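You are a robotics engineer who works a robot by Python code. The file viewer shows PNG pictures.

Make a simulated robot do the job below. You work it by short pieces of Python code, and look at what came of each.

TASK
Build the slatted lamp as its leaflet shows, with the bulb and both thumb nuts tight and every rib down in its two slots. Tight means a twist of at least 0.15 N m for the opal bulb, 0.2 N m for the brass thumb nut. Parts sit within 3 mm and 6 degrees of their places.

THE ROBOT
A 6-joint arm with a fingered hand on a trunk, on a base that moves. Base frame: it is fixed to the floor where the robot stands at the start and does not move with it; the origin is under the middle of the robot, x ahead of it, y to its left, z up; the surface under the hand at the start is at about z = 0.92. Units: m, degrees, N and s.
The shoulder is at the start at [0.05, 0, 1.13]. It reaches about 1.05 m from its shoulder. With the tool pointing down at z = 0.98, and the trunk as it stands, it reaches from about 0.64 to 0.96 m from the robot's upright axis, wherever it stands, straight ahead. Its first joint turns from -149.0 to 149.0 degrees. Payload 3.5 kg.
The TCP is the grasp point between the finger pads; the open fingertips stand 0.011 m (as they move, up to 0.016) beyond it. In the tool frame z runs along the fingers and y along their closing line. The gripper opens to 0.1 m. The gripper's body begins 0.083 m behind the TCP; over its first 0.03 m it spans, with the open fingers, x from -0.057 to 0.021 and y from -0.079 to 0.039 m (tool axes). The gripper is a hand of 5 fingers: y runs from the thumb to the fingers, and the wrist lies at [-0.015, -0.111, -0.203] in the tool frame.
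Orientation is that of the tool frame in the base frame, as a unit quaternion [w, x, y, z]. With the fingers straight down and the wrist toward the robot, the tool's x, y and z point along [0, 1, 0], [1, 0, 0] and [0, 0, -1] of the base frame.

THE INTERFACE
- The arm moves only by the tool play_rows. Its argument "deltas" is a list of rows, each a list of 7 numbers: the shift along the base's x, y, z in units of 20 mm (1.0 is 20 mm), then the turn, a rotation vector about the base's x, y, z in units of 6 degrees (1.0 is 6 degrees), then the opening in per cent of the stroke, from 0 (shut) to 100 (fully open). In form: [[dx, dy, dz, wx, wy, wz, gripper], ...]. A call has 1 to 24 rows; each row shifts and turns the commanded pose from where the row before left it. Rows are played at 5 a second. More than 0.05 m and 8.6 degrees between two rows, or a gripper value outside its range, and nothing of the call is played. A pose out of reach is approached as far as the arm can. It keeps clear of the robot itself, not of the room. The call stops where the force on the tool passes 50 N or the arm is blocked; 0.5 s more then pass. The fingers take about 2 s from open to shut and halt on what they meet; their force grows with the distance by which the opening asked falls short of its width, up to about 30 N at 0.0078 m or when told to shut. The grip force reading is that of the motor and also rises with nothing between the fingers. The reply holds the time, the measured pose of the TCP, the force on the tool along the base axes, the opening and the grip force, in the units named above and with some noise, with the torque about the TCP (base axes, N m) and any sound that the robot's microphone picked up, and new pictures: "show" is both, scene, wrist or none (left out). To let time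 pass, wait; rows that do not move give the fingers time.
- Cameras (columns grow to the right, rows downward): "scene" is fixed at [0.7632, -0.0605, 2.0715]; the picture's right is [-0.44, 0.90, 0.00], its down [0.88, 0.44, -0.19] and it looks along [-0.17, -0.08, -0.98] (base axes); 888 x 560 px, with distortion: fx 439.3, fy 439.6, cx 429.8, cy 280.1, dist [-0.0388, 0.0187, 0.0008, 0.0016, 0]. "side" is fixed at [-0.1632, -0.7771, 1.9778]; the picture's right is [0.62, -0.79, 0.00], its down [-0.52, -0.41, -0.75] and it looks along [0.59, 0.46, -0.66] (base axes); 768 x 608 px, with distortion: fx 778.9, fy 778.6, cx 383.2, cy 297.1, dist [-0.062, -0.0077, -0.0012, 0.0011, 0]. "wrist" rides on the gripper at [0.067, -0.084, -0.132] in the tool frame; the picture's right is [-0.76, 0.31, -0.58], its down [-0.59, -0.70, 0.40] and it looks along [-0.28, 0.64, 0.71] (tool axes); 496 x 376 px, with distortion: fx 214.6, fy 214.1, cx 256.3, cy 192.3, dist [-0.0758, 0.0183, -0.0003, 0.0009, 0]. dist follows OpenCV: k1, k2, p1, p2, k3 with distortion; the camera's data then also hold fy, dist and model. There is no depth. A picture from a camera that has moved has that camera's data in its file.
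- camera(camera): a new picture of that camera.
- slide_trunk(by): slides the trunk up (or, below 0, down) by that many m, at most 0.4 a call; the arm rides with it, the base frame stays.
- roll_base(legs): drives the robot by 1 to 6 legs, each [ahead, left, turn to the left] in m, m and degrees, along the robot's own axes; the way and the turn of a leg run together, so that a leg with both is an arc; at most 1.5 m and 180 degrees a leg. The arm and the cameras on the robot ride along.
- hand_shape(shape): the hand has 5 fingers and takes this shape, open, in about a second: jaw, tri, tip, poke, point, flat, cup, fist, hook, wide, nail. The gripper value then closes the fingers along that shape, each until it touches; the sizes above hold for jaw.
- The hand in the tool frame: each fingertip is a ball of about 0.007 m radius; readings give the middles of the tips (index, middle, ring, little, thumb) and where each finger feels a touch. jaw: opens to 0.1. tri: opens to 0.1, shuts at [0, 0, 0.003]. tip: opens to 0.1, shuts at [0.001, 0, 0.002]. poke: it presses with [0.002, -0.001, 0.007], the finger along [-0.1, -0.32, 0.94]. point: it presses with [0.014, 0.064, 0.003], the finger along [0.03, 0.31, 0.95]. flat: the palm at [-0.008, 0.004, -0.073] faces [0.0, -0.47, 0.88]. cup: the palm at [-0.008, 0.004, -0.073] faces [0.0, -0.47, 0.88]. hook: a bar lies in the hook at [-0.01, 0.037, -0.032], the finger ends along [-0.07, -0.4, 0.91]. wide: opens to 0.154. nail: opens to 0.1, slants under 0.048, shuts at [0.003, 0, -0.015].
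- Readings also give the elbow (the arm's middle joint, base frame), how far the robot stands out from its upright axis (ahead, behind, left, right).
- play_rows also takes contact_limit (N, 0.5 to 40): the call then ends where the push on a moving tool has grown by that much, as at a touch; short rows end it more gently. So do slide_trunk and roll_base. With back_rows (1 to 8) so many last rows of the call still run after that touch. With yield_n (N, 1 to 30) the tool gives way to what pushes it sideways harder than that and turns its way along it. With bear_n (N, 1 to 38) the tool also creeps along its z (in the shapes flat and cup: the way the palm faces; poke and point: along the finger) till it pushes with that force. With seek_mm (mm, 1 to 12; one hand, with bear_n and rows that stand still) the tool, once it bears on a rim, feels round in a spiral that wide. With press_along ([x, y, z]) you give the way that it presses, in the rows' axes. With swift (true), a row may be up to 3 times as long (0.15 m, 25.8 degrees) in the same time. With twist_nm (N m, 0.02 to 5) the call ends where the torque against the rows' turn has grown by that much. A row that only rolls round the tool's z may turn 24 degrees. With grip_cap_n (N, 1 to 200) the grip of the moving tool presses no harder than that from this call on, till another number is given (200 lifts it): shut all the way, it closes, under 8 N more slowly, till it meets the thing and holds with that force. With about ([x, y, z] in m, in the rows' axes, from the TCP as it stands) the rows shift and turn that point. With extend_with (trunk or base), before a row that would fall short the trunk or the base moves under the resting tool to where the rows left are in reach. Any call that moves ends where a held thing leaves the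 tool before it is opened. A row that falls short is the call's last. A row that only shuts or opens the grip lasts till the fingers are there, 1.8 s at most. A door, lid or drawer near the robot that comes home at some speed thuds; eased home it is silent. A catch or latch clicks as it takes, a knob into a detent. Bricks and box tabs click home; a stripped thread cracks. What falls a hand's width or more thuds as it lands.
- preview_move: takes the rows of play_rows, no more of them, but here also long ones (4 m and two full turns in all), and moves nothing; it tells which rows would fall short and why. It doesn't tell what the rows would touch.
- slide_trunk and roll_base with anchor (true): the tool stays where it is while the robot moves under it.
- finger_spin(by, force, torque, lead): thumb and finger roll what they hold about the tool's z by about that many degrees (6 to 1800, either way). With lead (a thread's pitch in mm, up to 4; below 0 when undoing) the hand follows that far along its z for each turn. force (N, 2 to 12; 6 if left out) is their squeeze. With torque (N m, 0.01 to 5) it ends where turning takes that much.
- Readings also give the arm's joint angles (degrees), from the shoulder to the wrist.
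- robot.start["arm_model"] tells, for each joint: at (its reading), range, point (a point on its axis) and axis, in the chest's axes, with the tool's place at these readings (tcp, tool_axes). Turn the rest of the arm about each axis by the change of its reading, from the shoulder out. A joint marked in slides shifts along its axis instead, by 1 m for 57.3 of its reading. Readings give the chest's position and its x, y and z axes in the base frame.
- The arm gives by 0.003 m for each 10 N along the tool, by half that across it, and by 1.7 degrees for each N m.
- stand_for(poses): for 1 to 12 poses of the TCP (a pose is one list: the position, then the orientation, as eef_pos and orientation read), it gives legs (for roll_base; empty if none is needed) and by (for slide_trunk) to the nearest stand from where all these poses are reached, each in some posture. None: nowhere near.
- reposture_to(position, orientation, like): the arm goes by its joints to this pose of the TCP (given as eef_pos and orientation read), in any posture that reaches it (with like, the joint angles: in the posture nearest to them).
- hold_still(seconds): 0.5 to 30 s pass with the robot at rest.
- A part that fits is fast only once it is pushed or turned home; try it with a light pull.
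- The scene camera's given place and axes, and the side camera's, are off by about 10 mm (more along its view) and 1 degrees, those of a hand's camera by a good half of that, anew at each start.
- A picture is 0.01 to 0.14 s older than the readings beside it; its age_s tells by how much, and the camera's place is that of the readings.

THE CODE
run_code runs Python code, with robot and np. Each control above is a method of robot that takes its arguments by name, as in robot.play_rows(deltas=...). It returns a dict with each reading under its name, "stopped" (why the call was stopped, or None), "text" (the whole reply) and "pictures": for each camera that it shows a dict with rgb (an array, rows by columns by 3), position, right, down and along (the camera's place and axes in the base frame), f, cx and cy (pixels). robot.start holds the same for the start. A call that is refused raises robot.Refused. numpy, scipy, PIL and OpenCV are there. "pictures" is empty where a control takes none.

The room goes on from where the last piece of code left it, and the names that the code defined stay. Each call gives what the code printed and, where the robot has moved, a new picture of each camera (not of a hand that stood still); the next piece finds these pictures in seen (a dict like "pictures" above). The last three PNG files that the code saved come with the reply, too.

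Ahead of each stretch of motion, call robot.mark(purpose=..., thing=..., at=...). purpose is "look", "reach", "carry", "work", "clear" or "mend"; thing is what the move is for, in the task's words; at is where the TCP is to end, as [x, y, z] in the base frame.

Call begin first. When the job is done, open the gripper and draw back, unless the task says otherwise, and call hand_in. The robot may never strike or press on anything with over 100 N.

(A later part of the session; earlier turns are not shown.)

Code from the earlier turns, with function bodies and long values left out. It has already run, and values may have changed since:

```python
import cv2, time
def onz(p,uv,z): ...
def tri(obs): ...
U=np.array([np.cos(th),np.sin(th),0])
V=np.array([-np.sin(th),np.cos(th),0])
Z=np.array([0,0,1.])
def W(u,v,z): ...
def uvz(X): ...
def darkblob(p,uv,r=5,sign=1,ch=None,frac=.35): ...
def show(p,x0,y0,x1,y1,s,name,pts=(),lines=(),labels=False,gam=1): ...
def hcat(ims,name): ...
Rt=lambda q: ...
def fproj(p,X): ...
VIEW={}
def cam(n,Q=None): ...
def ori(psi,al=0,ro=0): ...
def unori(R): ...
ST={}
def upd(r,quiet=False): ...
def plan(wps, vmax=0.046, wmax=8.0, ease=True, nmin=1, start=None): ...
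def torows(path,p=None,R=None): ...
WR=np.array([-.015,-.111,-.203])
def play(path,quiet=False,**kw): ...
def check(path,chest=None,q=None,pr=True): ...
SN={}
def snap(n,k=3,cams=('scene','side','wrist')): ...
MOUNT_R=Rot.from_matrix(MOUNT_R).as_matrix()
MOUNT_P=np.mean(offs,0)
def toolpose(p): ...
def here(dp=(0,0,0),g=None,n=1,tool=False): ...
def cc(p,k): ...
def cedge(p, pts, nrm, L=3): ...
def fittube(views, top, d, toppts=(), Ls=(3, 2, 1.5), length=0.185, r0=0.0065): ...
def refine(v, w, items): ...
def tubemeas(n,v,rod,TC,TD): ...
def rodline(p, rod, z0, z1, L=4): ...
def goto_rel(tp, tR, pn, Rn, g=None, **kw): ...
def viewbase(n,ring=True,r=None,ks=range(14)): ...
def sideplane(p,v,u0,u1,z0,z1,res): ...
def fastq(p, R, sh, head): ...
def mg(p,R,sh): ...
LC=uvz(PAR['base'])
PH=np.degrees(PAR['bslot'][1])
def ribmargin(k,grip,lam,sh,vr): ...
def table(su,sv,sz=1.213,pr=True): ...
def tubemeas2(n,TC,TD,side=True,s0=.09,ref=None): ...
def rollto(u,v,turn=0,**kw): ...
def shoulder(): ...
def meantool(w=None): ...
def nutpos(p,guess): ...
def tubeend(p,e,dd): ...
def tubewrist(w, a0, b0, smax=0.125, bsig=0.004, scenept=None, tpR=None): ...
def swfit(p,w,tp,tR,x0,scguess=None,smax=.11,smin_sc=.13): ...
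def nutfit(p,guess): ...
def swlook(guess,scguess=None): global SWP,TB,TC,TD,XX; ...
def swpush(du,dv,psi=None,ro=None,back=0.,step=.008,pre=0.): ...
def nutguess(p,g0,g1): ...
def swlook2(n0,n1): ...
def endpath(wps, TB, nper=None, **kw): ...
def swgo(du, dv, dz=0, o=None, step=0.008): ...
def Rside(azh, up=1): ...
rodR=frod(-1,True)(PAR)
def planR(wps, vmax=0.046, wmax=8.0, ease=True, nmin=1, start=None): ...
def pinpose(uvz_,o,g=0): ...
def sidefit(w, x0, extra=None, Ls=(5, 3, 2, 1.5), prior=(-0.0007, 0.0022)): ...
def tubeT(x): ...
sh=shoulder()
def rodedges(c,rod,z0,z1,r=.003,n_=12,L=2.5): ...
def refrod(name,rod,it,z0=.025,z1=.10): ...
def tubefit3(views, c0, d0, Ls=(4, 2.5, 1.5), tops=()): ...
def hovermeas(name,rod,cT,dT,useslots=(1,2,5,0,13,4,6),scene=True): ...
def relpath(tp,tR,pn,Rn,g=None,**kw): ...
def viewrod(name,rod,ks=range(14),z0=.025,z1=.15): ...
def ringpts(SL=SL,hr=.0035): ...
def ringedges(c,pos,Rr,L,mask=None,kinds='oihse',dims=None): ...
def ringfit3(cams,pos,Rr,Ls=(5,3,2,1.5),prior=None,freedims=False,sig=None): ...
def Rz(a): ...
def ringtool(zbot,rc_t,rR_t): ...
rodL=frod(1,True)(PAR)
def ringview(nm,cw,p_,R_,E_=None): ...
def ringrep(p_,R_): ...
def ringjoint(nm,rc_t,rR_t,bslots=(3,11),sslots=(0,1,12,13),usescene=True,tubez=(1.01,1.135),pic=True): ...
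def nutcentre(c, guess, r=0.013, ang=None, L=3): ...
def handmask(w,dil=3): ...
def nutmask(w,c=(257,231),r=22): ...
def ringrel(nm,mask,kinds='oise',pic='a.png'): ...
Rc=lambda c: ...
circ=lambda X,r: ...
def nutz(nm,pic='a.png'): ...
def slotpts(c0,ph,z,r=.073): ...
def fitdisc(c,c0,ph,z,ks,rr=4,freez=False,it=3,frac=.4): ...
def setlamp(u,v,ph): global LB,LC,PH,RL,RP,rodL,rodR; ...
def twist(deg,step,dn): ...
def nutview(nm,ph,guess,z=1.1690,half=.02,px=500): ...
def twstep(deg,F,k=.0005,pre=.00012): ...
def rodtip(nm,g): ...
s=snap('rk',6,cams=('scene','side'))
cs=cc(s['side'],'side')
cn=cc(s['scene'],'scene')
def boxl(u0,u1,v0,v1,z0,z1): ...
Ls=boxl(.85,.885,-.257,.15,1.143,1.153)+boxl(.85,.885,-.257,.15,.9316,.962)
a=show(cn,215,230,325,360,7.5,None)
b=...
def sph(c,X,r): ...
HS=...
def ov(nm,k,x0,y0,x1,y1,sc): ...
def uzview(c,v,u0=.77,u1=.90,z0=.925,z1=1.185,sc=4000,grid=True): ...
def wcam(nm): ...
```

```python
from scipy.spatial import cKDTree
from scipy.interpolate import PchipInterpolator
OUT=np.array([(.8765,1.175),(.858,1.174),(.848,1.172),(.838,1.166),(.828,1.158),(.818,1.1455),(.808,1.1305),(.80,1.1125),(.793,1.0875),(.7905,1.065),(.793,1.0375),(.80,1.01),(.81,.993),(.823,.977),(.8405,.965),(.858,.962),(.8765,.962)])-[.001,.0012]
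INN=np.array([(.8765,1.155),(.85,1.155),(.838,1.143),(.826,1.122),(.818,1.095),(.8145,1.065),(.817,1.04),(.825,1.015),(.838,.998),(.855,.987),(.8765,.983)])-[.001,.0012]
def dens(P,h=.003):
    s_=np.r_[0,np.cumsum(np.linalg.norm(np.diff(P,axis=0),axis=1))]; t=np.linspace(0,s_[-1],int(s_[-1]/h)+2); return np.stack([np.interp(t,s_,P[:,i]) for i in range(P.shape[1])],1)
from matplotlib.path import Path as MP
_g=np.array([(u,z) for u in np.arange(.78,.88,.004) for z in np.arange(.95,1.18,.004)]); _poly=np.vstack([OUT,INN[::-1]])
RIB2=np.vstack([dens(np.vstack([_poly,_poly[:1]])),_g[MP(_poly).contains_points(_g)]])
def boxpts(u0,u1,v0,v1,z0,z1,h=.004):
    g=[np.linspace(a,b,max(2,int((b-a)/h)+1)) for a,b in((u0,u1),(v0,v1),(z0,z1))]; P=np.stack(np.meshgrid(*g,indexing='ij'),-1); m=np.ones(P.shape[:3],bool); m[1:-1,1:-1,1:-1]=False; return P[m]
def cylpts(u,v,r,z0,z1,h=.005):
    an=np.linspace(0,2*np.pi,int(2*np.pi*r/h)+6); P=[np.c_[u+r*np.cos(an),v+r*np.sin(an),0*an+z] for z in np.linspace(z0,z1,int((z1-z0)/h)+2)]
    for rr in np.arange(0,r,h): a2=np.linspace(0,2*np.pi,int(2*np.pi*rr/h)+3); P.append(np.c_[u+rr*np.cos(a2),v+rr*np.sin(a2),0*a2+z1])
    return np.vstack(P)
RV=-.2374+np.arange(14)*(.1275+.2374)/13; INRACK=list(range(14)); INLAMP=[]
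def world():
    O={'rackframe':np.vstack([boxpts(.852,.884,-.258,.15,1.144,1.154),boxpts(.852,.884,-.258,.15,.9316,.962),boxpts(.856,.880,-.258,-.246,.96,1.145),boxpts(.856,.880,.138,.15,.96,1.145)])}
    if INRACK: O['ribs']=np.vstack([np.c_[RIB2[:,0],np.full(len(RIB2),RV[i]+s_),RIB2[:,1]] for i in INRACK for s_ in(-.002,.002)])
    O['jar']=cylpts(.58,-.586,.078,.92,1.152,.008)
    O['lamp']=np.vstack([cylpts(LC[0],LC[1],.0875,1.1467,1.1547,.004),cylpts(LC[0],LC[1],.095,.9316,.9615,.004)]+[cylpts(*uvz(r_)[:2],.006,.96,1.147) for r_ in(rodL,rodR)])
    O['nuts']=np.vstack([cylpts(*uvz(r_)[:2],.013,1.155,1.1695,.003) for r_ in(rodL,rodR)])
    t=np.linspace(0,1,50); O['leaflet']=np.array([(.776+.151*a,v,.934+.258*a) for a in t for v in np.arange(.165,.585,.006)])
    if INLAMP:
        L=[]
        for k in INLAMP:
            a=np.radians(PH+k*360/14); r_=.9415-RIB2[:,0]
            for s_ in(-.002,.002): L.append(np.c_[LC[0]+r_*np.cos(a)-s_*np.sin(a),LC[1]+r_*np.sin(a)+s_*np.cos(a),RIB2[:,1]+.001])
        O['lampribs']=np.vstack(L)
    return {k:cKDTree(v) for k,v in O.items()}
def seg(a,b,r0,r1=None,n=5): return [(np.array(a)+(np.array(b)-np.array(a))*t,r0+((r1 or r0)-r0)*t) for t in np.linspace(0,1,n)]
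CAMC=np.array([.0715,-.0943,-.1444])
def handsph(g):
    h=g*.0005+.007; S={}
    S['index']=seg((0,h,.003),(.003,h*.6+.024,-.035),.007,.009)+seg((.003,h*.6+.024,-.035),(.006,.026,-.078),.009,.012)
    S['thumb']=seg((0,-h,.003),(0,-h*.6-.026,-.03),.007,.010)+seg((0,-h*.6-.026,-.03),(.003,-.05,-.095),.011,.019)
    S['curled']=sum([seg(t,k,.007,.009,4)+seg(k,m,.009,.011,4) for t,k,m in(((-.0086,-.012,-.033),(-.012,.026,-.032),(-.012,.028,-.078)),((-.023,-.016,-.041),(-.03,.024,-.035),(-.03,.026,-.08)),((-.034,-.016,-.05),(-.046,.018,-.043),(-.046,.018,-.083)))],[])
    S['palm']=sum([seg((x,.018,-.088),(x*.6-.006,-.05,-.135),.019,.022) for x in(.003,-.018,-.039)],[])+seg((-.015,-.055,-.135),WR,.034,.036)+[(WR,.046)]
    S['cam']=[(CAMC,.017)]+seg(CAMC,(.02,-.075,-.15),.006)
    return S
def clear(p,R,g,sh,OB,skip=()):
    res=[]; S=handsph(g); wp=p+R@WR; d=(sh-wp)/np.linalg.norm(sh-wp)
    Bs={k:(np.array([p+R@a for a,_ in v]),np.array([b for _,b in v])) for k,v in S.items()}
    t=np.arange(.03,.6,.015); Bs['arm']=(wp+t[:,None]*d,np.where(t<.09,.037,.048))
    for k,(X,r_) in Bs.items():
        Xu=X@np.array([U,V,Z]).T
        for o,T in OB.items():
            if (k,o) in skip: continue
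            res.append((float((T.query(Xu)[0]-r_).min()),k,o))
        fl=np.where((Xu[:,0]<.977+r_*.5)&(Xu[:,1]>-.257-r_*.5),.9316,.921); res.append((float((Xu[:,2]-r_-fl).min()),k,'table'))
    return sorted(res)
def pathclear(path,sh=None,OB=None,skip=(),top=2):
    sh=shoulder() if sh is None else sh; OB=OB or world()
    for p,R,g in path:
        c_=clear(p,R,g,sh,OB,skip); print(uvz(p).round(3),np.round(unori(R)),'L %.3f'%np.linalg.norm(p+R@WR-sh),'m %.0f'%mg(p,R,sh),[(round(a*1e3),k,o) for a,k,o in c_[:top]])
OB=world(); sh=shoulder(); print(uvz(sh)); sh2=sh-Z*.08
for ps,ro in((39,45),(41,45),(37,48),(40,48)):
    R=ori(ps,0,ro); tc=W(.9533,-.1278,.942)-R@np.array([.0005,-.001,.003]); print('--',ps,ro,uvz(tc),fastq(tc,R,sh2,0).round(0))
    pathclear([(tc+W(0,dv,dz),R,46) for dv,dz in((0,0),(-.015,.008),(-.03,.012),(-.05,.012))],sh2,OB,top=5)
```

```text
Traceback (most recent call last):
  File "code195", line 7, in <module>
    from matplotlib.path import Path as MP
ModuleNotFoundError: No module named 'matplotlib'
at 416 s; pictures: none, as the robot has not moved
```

```python
_g=np.array([(u,z) for u in np.arange(.78,.88,.004) for z in np.arange(.95,1.18,.004)]); _poly=np.vstack([OUT,INN[::-1]])
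RIB2=np.vstack([dens(np.vstack([_poly,_poly[:1]])),_g[[cv2.pointPolygonTest((_poly*1e3).astype(np.float32),tuple((a*1e3).tolist()),False)>0 for a in _g]]])
def boxpts(u0,u1,v0,v1,z0,z1,h=.004):
    g=[np.linspace(a,b,max(2,int((b-a)/h)+1)) for a,b in((u0,u1),(v0,v1),(z0,z1))]; P=np.stack(np.meshgrid(*g,indexing='ij'),-1); m=np.ones(P.shape[:3],bool); m[1:-1,1:-1,1:-1]=False; return P[m]
def cylpts(u,v,r,z0,z1,h=.005):
    an=np.linspace(0,2*np.pi,int(2*np.pi*r/h)+6); P=[np.c_[u+r*np.cos(an),v+r*np.sin(an),0*an+z] for z in np.linspace(z0,z1,int((z1-z0)/h)+2)]
    for rr in np.arange(0,r,h): a2=np.linspace(0,2*np.pi,int(2*np.pi*rr/h)+3); P.append(np.c_[u+rr*np.cos(a2),v+rr*np.sin(a2),0*a2+z1])
    return np.vstack(P)
RV=-.2374+np.arange(14)*(.1275+.2374)/13; INRACK=list(range(14)); INLAMP=[]
def world():
    O={'rackframe':np.vstack([boxpts(.852,.884,-.258,.15,1.144,1.154),boxpts(.852,.884,-.258,.15,.9316,.962),boxpts(.856,.880,-.258,-.246,.96,1.145),boxpts(.856,.880,.138,.15,.96,1.145)])}
    if INRACK: O['ribs']=np.vstack([np.c_[RIB2[:,0],np.full(len(RIB2),RV[i]+s_),RIB2[:,1]] for i in INRACK for s_ in(-.002,.002)])
    O['jar']=cylpts(.58,-.586,.078,.92,1.152,.008)
    O['lamp']=np.vstack([cylpts(LC[0],LC[1],.0875,1.1467,1.1547,.004),cylpts(LC[0],LC[1],.095,.9316,.9615,.004)]+[cylpts(*uvz(r_)[:2],.006,.96,1.147) for r_ in(rodL,rodR)])
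    O['nuts']=np.vstack([cylpts(*uvz(r_)[:2],.013,1.155,1.1695,.003) for r_ in(rodL,rodR)])
    t=np.linspace(0,1,50); O['leaflet']=np.array([(.776+.151*a,v,.934+.258*a) for a in t for v in np.arange(.165,.585,.006)])
    if INLAMP:
        L=[]
        for k in INLAMP:
            a=np.radians(PH+k*360/14); r_=.9415-RIB2[:,0]
            for s_ in(-.002,.002): L.append(np.c_[LC[0]+r_*np.cos(a)-s_*np.sin(a),LC[1]+r_*np.sin(a)+s_*np.cos(a),RIB2[:,1]+.001])
        O['lampribs']=np.vstack(L)
    return {k:cKDTree(v) for k,v in O.items()}
def seg(a,b,r0,r1=None,n=5): return [(np.array(a)+(np.array(b)-np.array(a))*t,r0+((r1 or r0)-r0)*t) for t in np.linspace(0,1,n)]
CAMC=np.array([.0715,-.0943,-.1444])
def handsph(g):
    h=g*.0005+.007; S={}
    S['index']=seg((0,h,.003),(.003,h*.6+.024,-.035),.007,.009)+seg((.003,h*.6+.024,-.035),(.006,.026,-.078),.009,.012)
    S['thumb']=seg((0,-h,.003),(0,-h*.6-.026,-.03),.007,.010)+seg((0,-h*.6-.026,-.03),(.003,-.05,-.095),.011,.019)
    S['curled']=sum([seg(t,k,.007,.009,4)+seg(k,m,.009,.011,4) for t,k,m in(((-.0086,-.012,-.033),(-.012,.026,-.032),(-.012,.028,-.078)),((-.023,-.016,-.041),(-.03,.024,-.035),(-.03,.026,-.08)),((-.034,-.016,-.05),(-.046,.018,-.043),(-.046,.018,-.083)))],[])
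    S['palm']=sum([seg((x,.018,-.088),(x*.6-.006,-.05,-.135),.019,.022) for x in(.003,-.018,-.039)],[])+seg((-.015,-.055,-.135),WR,.034,.036)+[(WR,.046)]
    S['cam']=[(CAMC,.017)]+seg(CAMC,(.02,-.075,-.15),.006)
    return S
def clear(p,R,g,sh,OB,skip=()):
    res=[]; S=handsph(g); wp=p+R@WR; d=(sh-wp)/np.linalg.norm(sh-wp)
    Bs={k:(np.array([p+R@a for a,_ in v]),np.array([b for _,b in v])) for k,v in S.items()}
    t=np.arange(.03,.6,.015); Bs['arm']=(wp+t[:,None]*d,np.where(t<.09,.037,.048))
    for k,(X,r_) in Bs.items():
        Xu=X@np.array([U,V,Z]).T
        for o,T in OB.items():
            if (k,o) in skip: continue
            res.append((float((T.query(Xu)[0]-r_).min()),k,o))
        fl=np.where((Xu[:,0]<.977+r_*.5)&(Xu[:,1]>-.257-r_*.5),.9316,.921); res.append((float((Xu[:,2]-r_-fl).min()),k,'table'))
    return sorted(res)
def pathclear(path,sh=None,OB=None,skip=(),top=2):
    sh=shoulder() if sh is None else sh; OB=OB or world()
    for p,R,g in path:
        c_=clear(p,R,g,sh,OB,skip); print(uvz(p).round(3),np.round(unori(R)),'L %.3f'%np.linalg.norm(p+R@WR-sh),'m %.0f'%mg(p,R,sh),[(round(a*1e3),k,o) for a,k,o in c_[:top]])
OB=world(); sh=shoulder(); print(uvz(sh)); sh2=sh-Z*.08
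for ps,ro in((39,45),(41,45),(37,48),(40,48)):
    R=ori(ps,0,ro); tc=W(.9533,-.1278,.942)-R@np.array([.0005,-.001,.003]); print('--',ps,ro,uvz(tc),fastq(tc,R,sh2,0).round(0))
    pathclear([(tc+W(0,dv,dz),R,46) for dv,dz in((0,0),(-.015,.008),(-.03,.012),(-.05,.012))],sh2,OB,top=5)
```

```text
[ 0.1584 -0.3386  1.2085]
-- 39 45 [ 0.9556 -0.1291  0.9438] [ 18.  86.   0.  19. -56. -80. -29.]
[ 0.956 -0.129  0.944] [39. -0. 45.] L 0.810 m 0 [(3, 'index', 'table'), (3, 'thumb', 'table'), (12, 'curled', 'table'), (15, 'arm', 'rackframe'), (22, 'cam', 'rackframe')]
[ 0.956 -0.144  0.952] [39. -0. 45.] L 0.809 m 1 [(11, 'index', 'table'), (11, 'thumb', 'table'), (18, 'cam', 'rackframe'), (20, 'curled', 'table'), (28, 'arm', 'rackframe')]
[ 0.956 -0.159  0.956] [39. -0. 45.] L 0.809 m 1 [(15, 'index', 'table'), (15, 'thumb', 'table'), (18, 'cam', 'rackframe'), (24, 'curled', 'table'), (40, 'thumb', 'rackframe')]
[ 0.956 -0.179  0.956] [39. -0. 45.] L 0.810 m 1 [(15, 'index', 'table'), (15, 'thumb', 'table'), (23, 'cam', 'rackframe'), (24, 'curled', 'table'), (40, 'thumb', 'rackframe')]
-- 41 45 [ 0.9557 -0.129   0.9438] [ 18.  86.   0.  19. -56. -82. -30.]
[ 0.956 -0.129  0.944] [41. -0. 45.] L 0.817 m -2 [(3, 'index', 'table'), (3, 'thumb', 'table'), (12, 'curled', 'table'), (15, 'arm', 'rackframe'), (25, 'cam', 'rackframe')]
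[ 0.956 -0.144  0.952] [41. -0. 45.] L 0.816 m -1 [(11, 'index', 'table'), (11, 'thumb', 'table'), (20, 'curled', 'table'), (21, 'cam', 'rackframe'), (28, 'arm', 'rackframe')]
[ 0.956 -0.159  0.956] [41. -0. 45.] L 0.816 m -1 [(15, 'index', 'table'), (15, 'thumb', 'table'), (21, 'cam', 'rackframe'), (24, 'curled', 'table'), (41, 'thumb', 'rackframe')]
[ 0.956 -0.179  0.956] [41. -0. 45.] L 0.816 m -1 [(15, 'index', 'table'), (15, 'thumb', 'table'), (24, 'curled', 'table'), (27, 'cam', 'rackframe'), (41, 'thumb', 'rackframe')]
-- 37 48 [ 0.9556 -0.1292  0.9436] [ 18.  86.   0.  19. -58. -80. -27.]
[ 0.956 -0.129  0.944] [37. -0. 48.] L 0.808 m 1 [(3, 'index', 'table'), (3, 'thumb', 'table'), (8, 'curled', 'table'), (20, 'arm', 'rackframe'), (21, 'cam', 'rackframe')]
[ 0.956 -0.144  0.952] [37. -0. 48.] L 0.807 m 1 [(11, 'index', 'table'), (11, 'thumb', 'table'), (16, 'curled', 'table'), (19, 'cam', 'rackframe'), (33, 'arm', 'rackframe')]
[ 0.956 -0.159  0.956] [37. -0. 48.] L 0.807 m 1 [(15, 'index', 'table'), (15, 'thumb', 'table'), (20, 'cam', 'rackframe'), (20, 'curled', 'table'), (39, 'thumb', 'rackframe')]
[ 0.956 -0.179  0.956] [37. -0. 48.] L 0.808 m 1 [(15, 'index', 'table'), (15, 'thumb', 'table'), (20, 'curled', 'table'), (27, 'cam', 'rackframe'), (39, 'thumb', 'rackframe')]
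-- 40 48 [ 0.9557 -0.1291  0.9436] [ 18.  86.   0.  19. -58. -82. -29.]
[ 0.956 -0.129  0.944] [40.  0. 48.] L 0.818 m -2 [(3, 'index', 'table'), (3, 'thumb', 'table'), (8, 'curled', 'table'), (20, 'arm', 'rackframe'), (26, 'cam', 'rackframe')]
[ 0.956 -0.144  0.952] [40.  0. 48.] L 0.817 m -2 [(11, 'index', 'table'), (11, 'thumb', 'table'), (16, 'curled', 'table'), (25, 'cam', 'rackframe'), (33, 'arm', 'rackframe')]
[ 0.956 -0.159  0.956] [40.  0. 48.] L 0.817 m -2 [(15, 'index', 'table'), (15, 'thumb', 'table'), (20, 'curled', 'table'), (25, 'cam', 'rackframe'), (40, 'thumb', 'rackframe')]
[ 0.956 -0.179  0.956] [40.  0. 48.] L 0.818 m -2 [(15, 'index', 'table'), (15, 'thumb', 'table'), (20, 'curled', 'table'), (33, 'cam', 'rackframe'), (40, 'thumb', 'rackframe')]
at 416 s; pictures: none, as the robot has not moved
```

```python
ST['cp']=ST['p'].copy()   # plan from the measured pose
O2=(35.5,0,47); R2=ori(*O2); n2=W(.9533,-.1278,.942); tc2=n2-R2@np.array([.0005,-.001,.003]); print(uvz(tc2))
ps0=unori(ST['cR'])[0]; pc=uvz(ST['cp'])
pA=plan([((pc[0],pc[1],pc[2]+.025),(ps0,0,0),50),((.62,.33,1.235),(38,0,6),55),((.70,.0,1.25),(36,0,30),70),((.80,-.25,1.225),(35.5,0,44),90),((.885,-.325,1.13),O2,100),((.925,-.31,1.045),O2,100)],start=(ST['cp'],ST['cR'],45))
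print(len(pA)); pathclear(pA,OB=OB)
pB=plan([((.945,-.24,.96),O2,60),((uvz(tc2)[0],-.19,.957),O2,50),((uvz(tc2)[0],-.155,.956),O2,48)],start=(W(.925,-.31,.965),R2,100),vmax=.03)
print(len(pB)); pathclear(pB+[(tc2,R2,46)],sh2,OB,top=4)
ch=(ST['chest'][0]-Z*.08,ST['chest'][1]); check([(tc2,R2,0)],chest=ch,q=np.array([18,86,0,18,-56,-80,-29.]));
```

```text
[ 0.9556 -0.1293  0.9437]
23
[0.608 0.398 1.194] [39.  0.  0.] L 0.777 m 10 [(22, 'thumb', 'nuts'), (22, 'index', 'nuts')]
[0.613 0.367 1.223] [38. -0.  3.] L 0.758 m 15 [(47, 'index', 'nuts'), (58, 'index', 'lamp')]
[0.621 0.326 1.235] [38. -0.  6.] L 0.729 m 24 [(59, 'thumb', 'nuts'), (65, 'index', 'nuts')]
[0.629 0.283 1.24 ] [38.  0. 10.] L 0.698 m 29 [(63, 'index', 'nuts'), (70, 'thumb', 'nuts')]
[0.638 0.24  1.243] [37.  0. 13.] L 0.671 m 28 [(78, 'index', 'nuts'), (79, 'index', 'lamp')]
[0.648 0.197 1.245] [37. -0. 16.] L 0.646 m 27 [(97, 'index', 'lamp'), (107, 'index', 'nuts')]
[0.658 0.154 1.247] [37. -0. 20.] L 0.626 m 27 [(127, 'index', 'lamp'), (143, 'index', 'nuts')]
[0.669 0.111 1.249] [36. -0. 23.] L 0.609 m 27 [(148, 'index', 'ribs'), (148, 'curled', 'ribs')]
[0.68  0.068 1.249] [36.  0. 26.] L 0.597 m 27 [(139, 'index', 'ribs'), (139, 'curled', 'ribs')]
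[0.692 0.026 1.25 ] [36.  0. 28.] L 0.590 m 27 [(129, 'curled', 'ribs'), (130, 'index', 'ribs')]
[ 0.705 -0.017  1.25 ] [36. -0. 31.] L 0.588 m 27 [(119, 'curled', 'ribs'), (120, 'index', 'ribs')]
[ 0.718 -0.059  1.249] [36. -0. 34.] L 0.590 m 28 [(107, 'curled', 'ribs'), (109, 'index', 'ribs')]
[ 0.732 -0.101  1.246] [36. -0. 36.] L 0.596 m 29 [(96, 'curled', 'ribs'), (98, 'index', 'ribs')]
[ 0.747 -0.142  1.243] [36. -0. 38.] L 0.607 m 26 [(82, 'curled', 'ribs'), (86, 'index', 'ribs')]
[ 0.763 -0.183  1.238] [36.  0. 41.] L 0.623 m 24 [(69, 'curled', 'ribs'), (72, 'index', 'ribs')]
[ 0.782 -0.222  1.231] [36. -0. 43.] L 0.645 m 21 [(57, 'index', 'ribs'), (58, 'curled', 'ribs')]
[ 0.806 -0.258  1.222] [36. -0. 44.] L 0.671 m 19 [(42, 'index', 'ribs'), (59, 'index', 'rackframe')]
[ 0.831 -0.288  1.201] [36.  0. 46.] L 0.698 m 19 [(22, 'index', 'ribs'), (38, 'index', 'rackframe')]
[ 0.855 -0.311  1.172] [36. -0. 46.] L 0.723 m 19 [(22, 'index', 'rackframe'), (37, 'index', 'ribs')]
[ 0.88  -0.324  1.138] [36. -0. 47.] L 0.747 m 18 [(45, 'index', 'rackframe'), (62, 'arm', 'jar')]
[ 0.902 -0.324  1.1  ] [36.  0. 47.] L 0.766 m 13 [(46, 'arm', 'jar'), (67, 'index', 'rackframe')]
[ 0.919 -0.316  1.061] [36.  0. 47.] L 0.782 m 8 [(36, 'arm', 'jar'), (80, 'index', 'rackframe')]
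[ 0.925 -0.31   1.045] [36.  0. 47.] L 0.787 m 7 [(35, 'arm', 'jar'), (76, 'thumb', 'rackframe')]
7
[ 0.93  -0.295  0.964] [36.  0. 47.] L 0.789 m 7 [(30, 'curled', 'table'), (34, 'index', 'table'), (34, 'thumb', 'table'), (37, 'arm', 'jar')]
[ 0.937 -0.269  0.962] [36.  0. 47.] L 0.792 m 6 [(21, 'index', 'table'), (28, 'curled', 'table'), (32, 'thumb', 'rackframe'), (32, 'thumb', 'table')]
[ 0.944 -0.244  0.96 ] [36.  0. 47.] L 0.795 m 5 [(20, 'index', 'table'), (22, 'thumb', 'rackframe'), (26, 'curled', 'table'), (30, 'thumb', 'table')]
[ 0.951 -0.218  0.959] [36.  0. 47.] L 0.799 m 4 [(18, 'index', 'table'), (18, 'thumb', 'table'), (24, 'curled', 'table'), (31, 'thumb', 'rackframe')]
[ 0.956 -0.192  0.957] [36.  0. 47.] L 0.802 m 3 [(16, 'index', 'table'), (16, 'thumb', 'table'), (23, 'curled', 'table'), (30, 'cam', 'rackframe')]
[ 0.956 -0.166  0.956] [36.  0. 47.] L 0.801 m 3 [(16, 'index', 'table'), (16, 'thumb', 'table'), (16, 'cam', 'rackframe'), (22, 'curled', 'table')]
[ 0.956 -0.155  0.956] [36.  0. 47.] L 0.800 m 3 [(15, 'cam', 'rackframe'), (15, 'index', 'table'), (15, 'thumb', 'table'), (22, 'curled', 'table')]
[ 0.956 -0.129  0.944] [36.  0. 47.] L 0.801 m 3 [(3, 'index', 'table'), (3, 'thumb', 'table'), (9, 'curled', 'table'), (19, 'cam', 'rackframe')]
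[ 0.956 -0.129  0.944] [36.  0. 47.] wrist [ 0.957 -0.323  1.071] [ 17.9  85.9  18.4  57.3 -78.1 -26.5] m 3
at 416 s; pictures: none, as the robot has not moved
```

```python
robot.mark(purpose='clear',thing='brass thumb nut',at=W(pc[0],pc[1],pc[2]+.025).tolist())
r=play(here(g=45,n=1),grip_cap_n=200)
pA=plan([((pc[0],pc[1],pc[2]+.025),(ps0,0,0),50),((.62,.33,1.235),(38,0,6),52),((.70,.0,1.25),(36,0,30),55),((.795,-.255,1.23),(35.5,0,44),60),((.885,-.335,1.135),O2,80),((.925,-.31,1.045),O2,100)])
r=play(pA[:1],quiet=True) if False else None
robot.mark(purpose='reach',thing='second brass thumb nut',at=tc2.tolist())
r=play(pA)
r=upd(robot.hand_shape(shape='tip')); ST['g']=100
s=snap('n2a',3); cs=cc(s['side'],'side')
xb,b1=fitdisc(cs,LC,PH,.9615,[0,4,5,6,7,8,9,10,11,12,13]); xr,b2=fitdisc(cs,LC,PH,1.1547,[0,1,4,5,6,7,8,10,11,12,13])
show(cs,225,160,365,330,5.5,'a.png',pts=np.vstack([b1,b2]));
```

```text
t 417.9 uvz [0.6083 0.398  1.1679] ori [39.11  0.25  0.04] F [ 0.  -0.3 -0.1] T [-0.02  0.    0.  ] w 0.046 gf 0.1 q [-41.2, 102.2, 0.0, 16.7, -13.5, -67.5, 22.4]  
  > mean force: [0.01, 0.32, -0.39]
  > joints allow a turn about the tool's z of: [40.0, -60.0]
   err mm [-0.2 -0.1  0.5]
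t 423.7 uvz [ 0.9249 -0.3083  1.045 ] ori [35.41 -0.01 47.24] F [-0.6 -0.5  0. ] T [-0.03  0.01  0.03] w 0.1002 gf 0.0 q [30.9, 87.3, 0.0, 17.6, 57.0, -89.9, -32.2]  
  > joints allow a turn about the tool's z of: [100.0, -20.0]
   err mm [-0.1  1.7  0. ]
t 424.6 uvz [ 0.9249 -0.3084  1.0451] ori [35.41 -0.01 47.24] F [ 0.1  0.4 -0.1] T [0.01 0.01 0.02] w 0.1002 gf 0.0 q [30.9, 87.4, 0.0, 17.6, 57.0, -89.9, -32.2]  
disc [0.6177 0.351  9.2943 0.9615] rms px 0.13
disc [0.6174 0.35   9.2219 1.1547] rms px 0.13
at 425 s; pictures: scene, wrist, side, a.png
```

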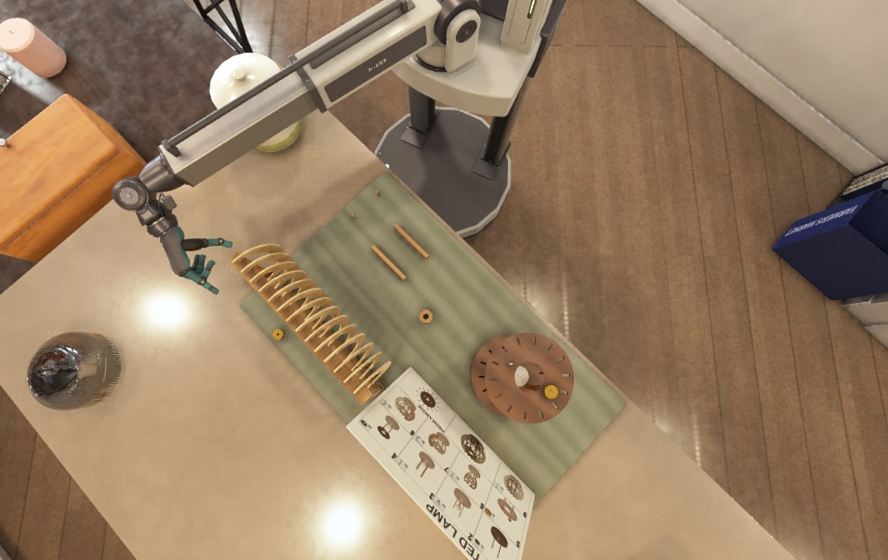

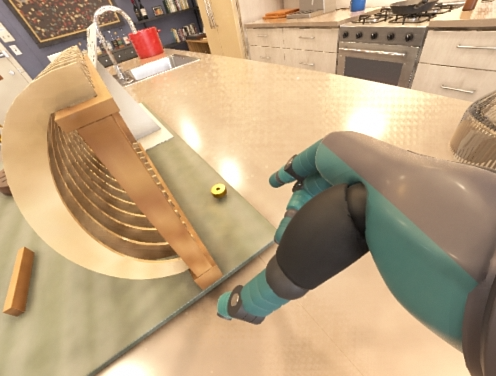

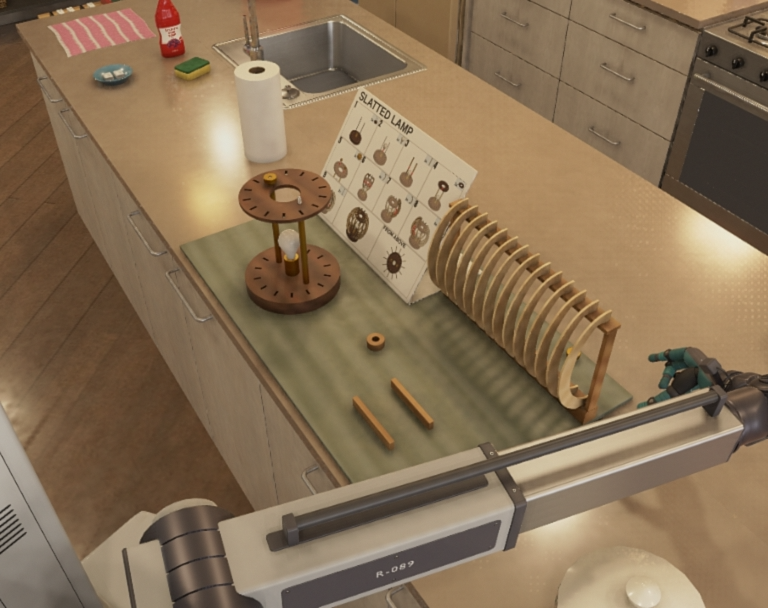

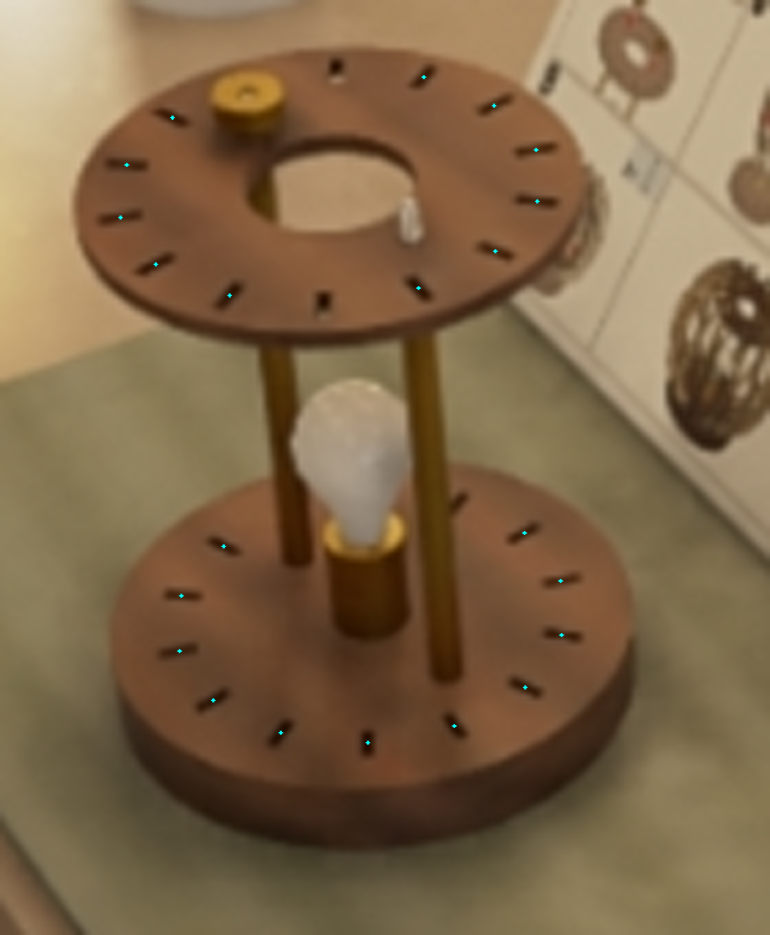

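```python
print(ST['r']['fingertips']); setlamp(.6176,.3505,9.26); OB=world()
w=SN['n2a']['wrist']; cw=cc(w,'wrist'); q=darkblob(w,(219,188.5),2,ch=0); print(q,uvz(onz(cw,q,.946)))
r=upd(robot.slide_trunk(by=-.08)); ST['cp']=ST['cp']-Z*.08; print(uvz(ST['p']-ST['cp']),uvz(shoulder()))
pB=plan([((.945,-.245,.96),O2,65),((uvz(tc2)[0],-.20,.957),O2,52),((uvz(tc2)[0],-.185,.957),O2,50)],vmax=.026)
print(robot.preview_move(deltas=torows(pB+[(tc2,R2,46)]))['text'][:300])
r=play(pB+[pB[-1]]); print(r['fingertips'])
s=snap('n2b',3); show(s['wrist'],0,0,496,376,2.4,'a.png'); show(s['side'],560,290,720,440,6,'b.png'); show(s['scene'],150,215,320,370,6,'c.png');
```

```text
[[0.0012, 0.0556, -0.0011], [-0.0086, -0.0086, -0.0246], [-0.0233, -0.0169, -0.0412], [-0.0328, -0.015, -0.0489], [-0.0001, -0.0585, 0.0033]]
[0.6102 0.3959 1.1692] [0.625  0.3051 1.1692]
[217.5945 188.4281] [ 0.9534 -0.1268  0.946 ]
t 426.1 uvz [ 0.9222 -0.309   0.9651] ori [35.41 -0.01 47.24] F [ 0.3 -0.6  0.5] T [0.02 0.01 0.  ] w 0.1002 gf 0.0 q [30.9, 87.3, 0.0, 17.6, 57.0, -89.9, -32.3]  
[-0.0028  0.001   0.0001] [ 0.159  -0.3409  1.1284]
every row is in reach
fingertips at the last pose, as now bent (base frame): [[0.914, -0.417, 0.945], [0.858, -0.465, 0.959], [0.858, -0.482, 0.954], [0.862, -0.493, 0.952], [0.805, -0.447, 0.941]]
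t 428.2 uvz [ 0.9559 -0.1831  0.9558] ori [35.35 -0.14 47.17] F [-0.5 -0.9 -0.4] T [ 0.01 -0.01  0.02] w 0.049 gf 0.0 q [21.6, 86.7, 0.0, 18.4, 57.2, -81.9, -27.7]  
  > joints allow a turn about the tool's z of: [70.0, -10.0]
   err mm [ 0.3  1.9 -1.2]
[[-0.0001, 0.0316, 0.0046], [-0.0087, -0.0124, -0.0316], [-0.0233, -0.0169, -0.0412], [-0.0328, -0.015, -0.0489], [-0.0007, -0.0332, 0.003]]
at 428 s; pictures: scene, wrist, side, a.png, b.png, c.png
```

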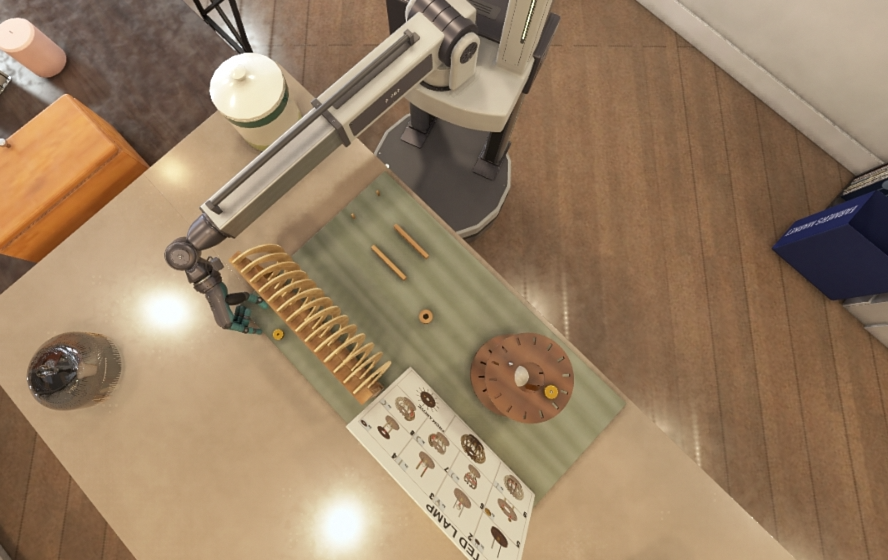

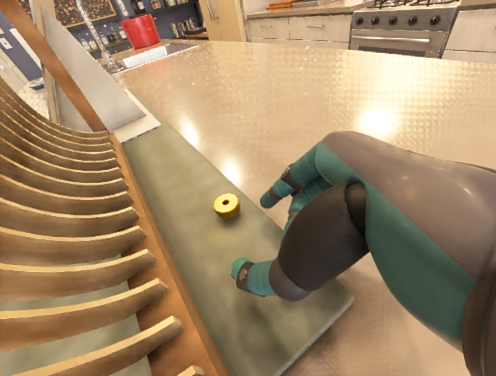

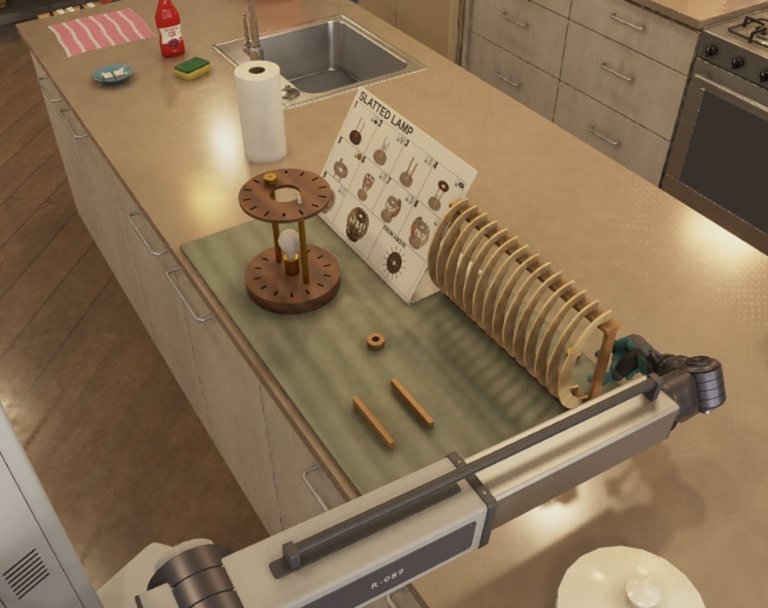

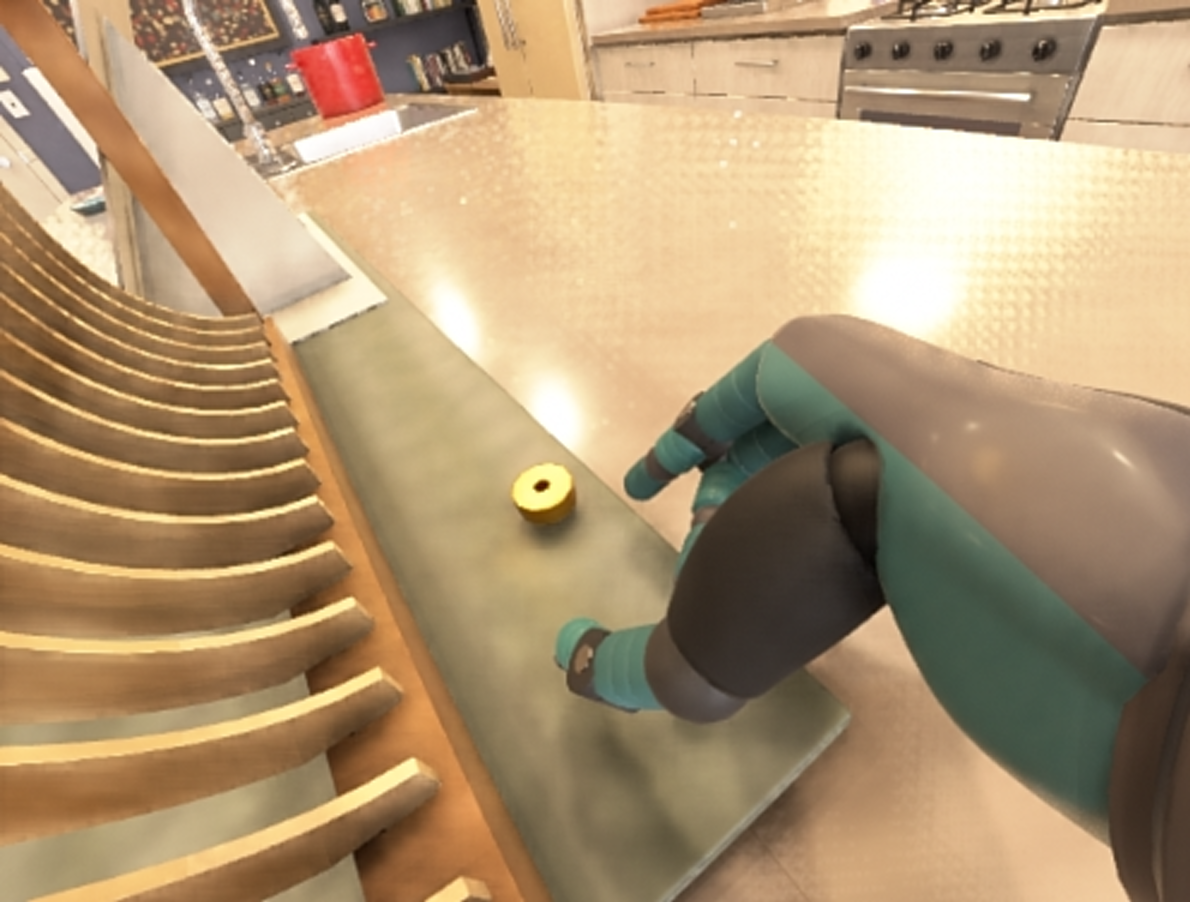

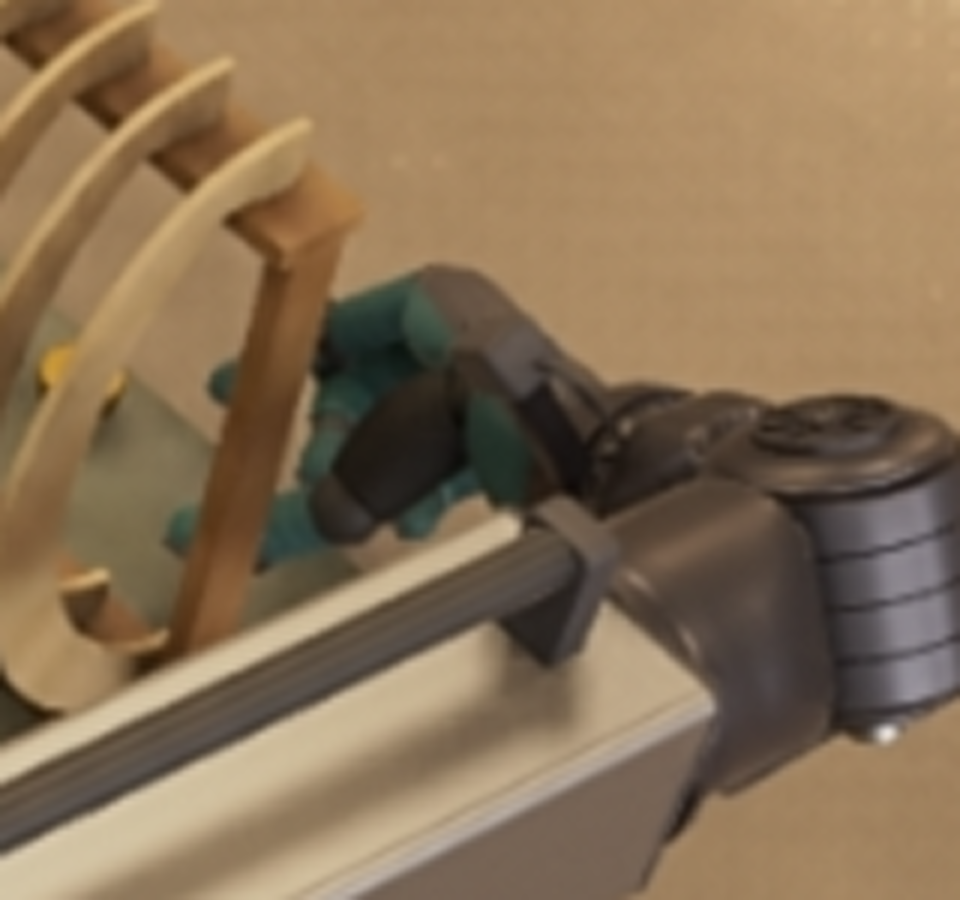

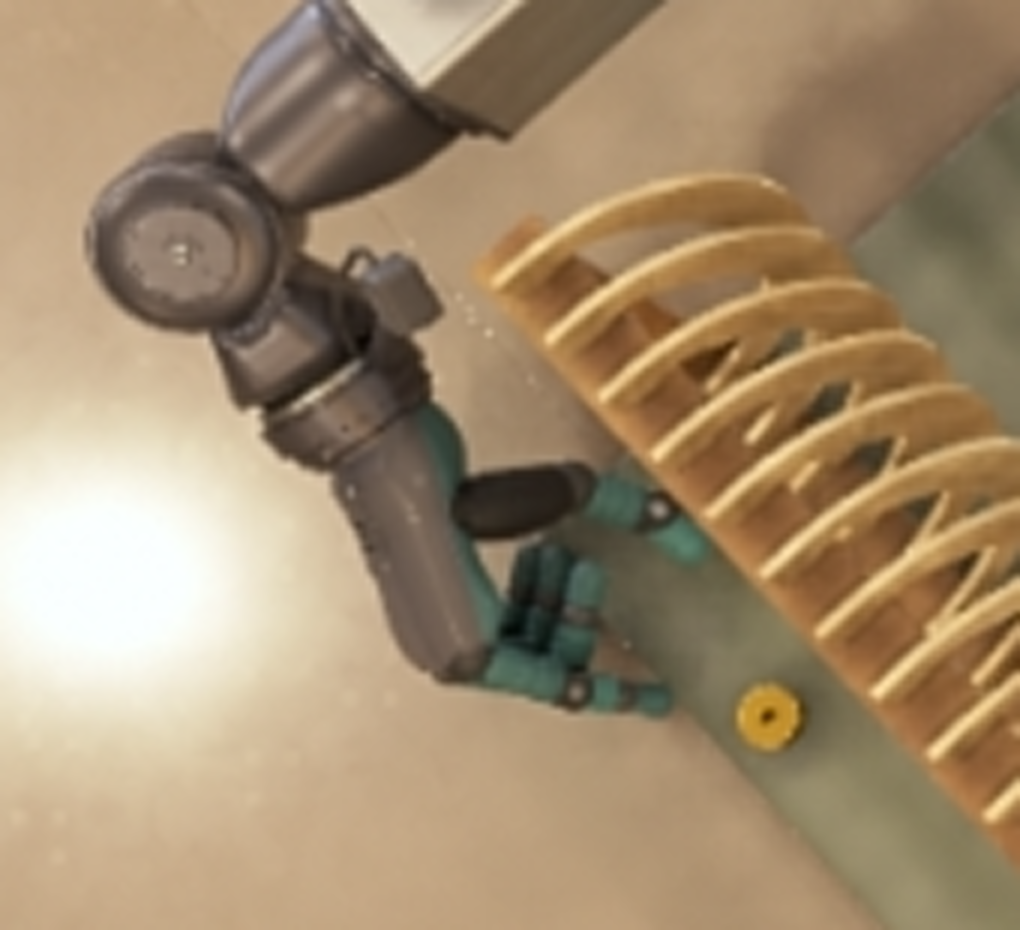

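```python
w=s['wrist']; cw=cc(w,'wrist'); q=darkblob(w,(225.5,202),2,ch=0); n_=onz(cw,q,.9464); tpw=toolpose(w)[0]; print(q,uvz(n_),uvz(tpw),uvz(ST['p']))
cn=cc(s['scene'],'scene'); qn=darkblob(s['scene'],(277.5,334),2,ch=0); X,res=tri([(cw,q),(cn,qn)]); print(uvz(X),res,uvz(onz(cn,qn,.9464)))
tp=(tpw+ST['p'])/2; nn=(n_+W(.9533,-.1278,.9464))/2; tgt=np.r_[nn[:2],.9423]-ST['R']@np.array([.0002,-.001,.003]); d=tgt-tp; print(uvz(tgt),uvz(d))
c0_=ST['cp'].copy(); R0=ST['cR']; du=uvz(d)
p=[(c0_+W(du[0]*f,du[1]*f,du[2]*g_),R0,o) for f,g_,o in((.25,0,50),(.5,.1,50),(.72,.3,50),(.9,.6,48),(1,.9,44),(1,1,40))]
r=play(p+[p[-1]],contact_limit=6); print(r['fingertips'])
s=snap('n2c',3); w=s['wrist']; cw=cc(w,'wrist'); show(w,200,170,310,290,8,'a.png'); show(s['scene'],150,215,320,370,6,'c.png');
```

```text
[225.3316 202.1144] [ 0.9544 -0.1278  0.9464] [ 0.9554 -0.184   0.9567] [ 0.9559 -0.1831  0.9558]
[ 0.9538 -0.1278  0.9464] [array([-0.44,  0.35]), array([-0.18,  0.14])] [ 0.9532 -0.1277  0.9464]
[ 0.956  -0.1291  0.9442] [ 0.0004  0.0544 -0.0121]
t 431.4 uvz [ 0.9555 -0.1312  0.9445] ori [35.35 -0.14 47.17] F [-0.3 -0.  -0.2] T [-0.01  0.01  0.  ] w 0.0369 gf 0.1 q [17.8, 85.9, 0.0, 18.5, 57.2, -78.2, -26.3]  
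  > joints allow a turn about the tool's z of: [70.0, -10.0]
   err mm [-0.5 -0.6 -0.4]
[[-0.0007, 0.0271, 0.0034], [-0.0087, -0.0124, -0.0316], [-0.0233, -0.0169, -0.0412], [-0.0341, -0.0163, -0.0488], [-0.0001, -0.028, 0.0032]]
at 431 s; pictures: scene, wrist, side, a.png, c.png
```

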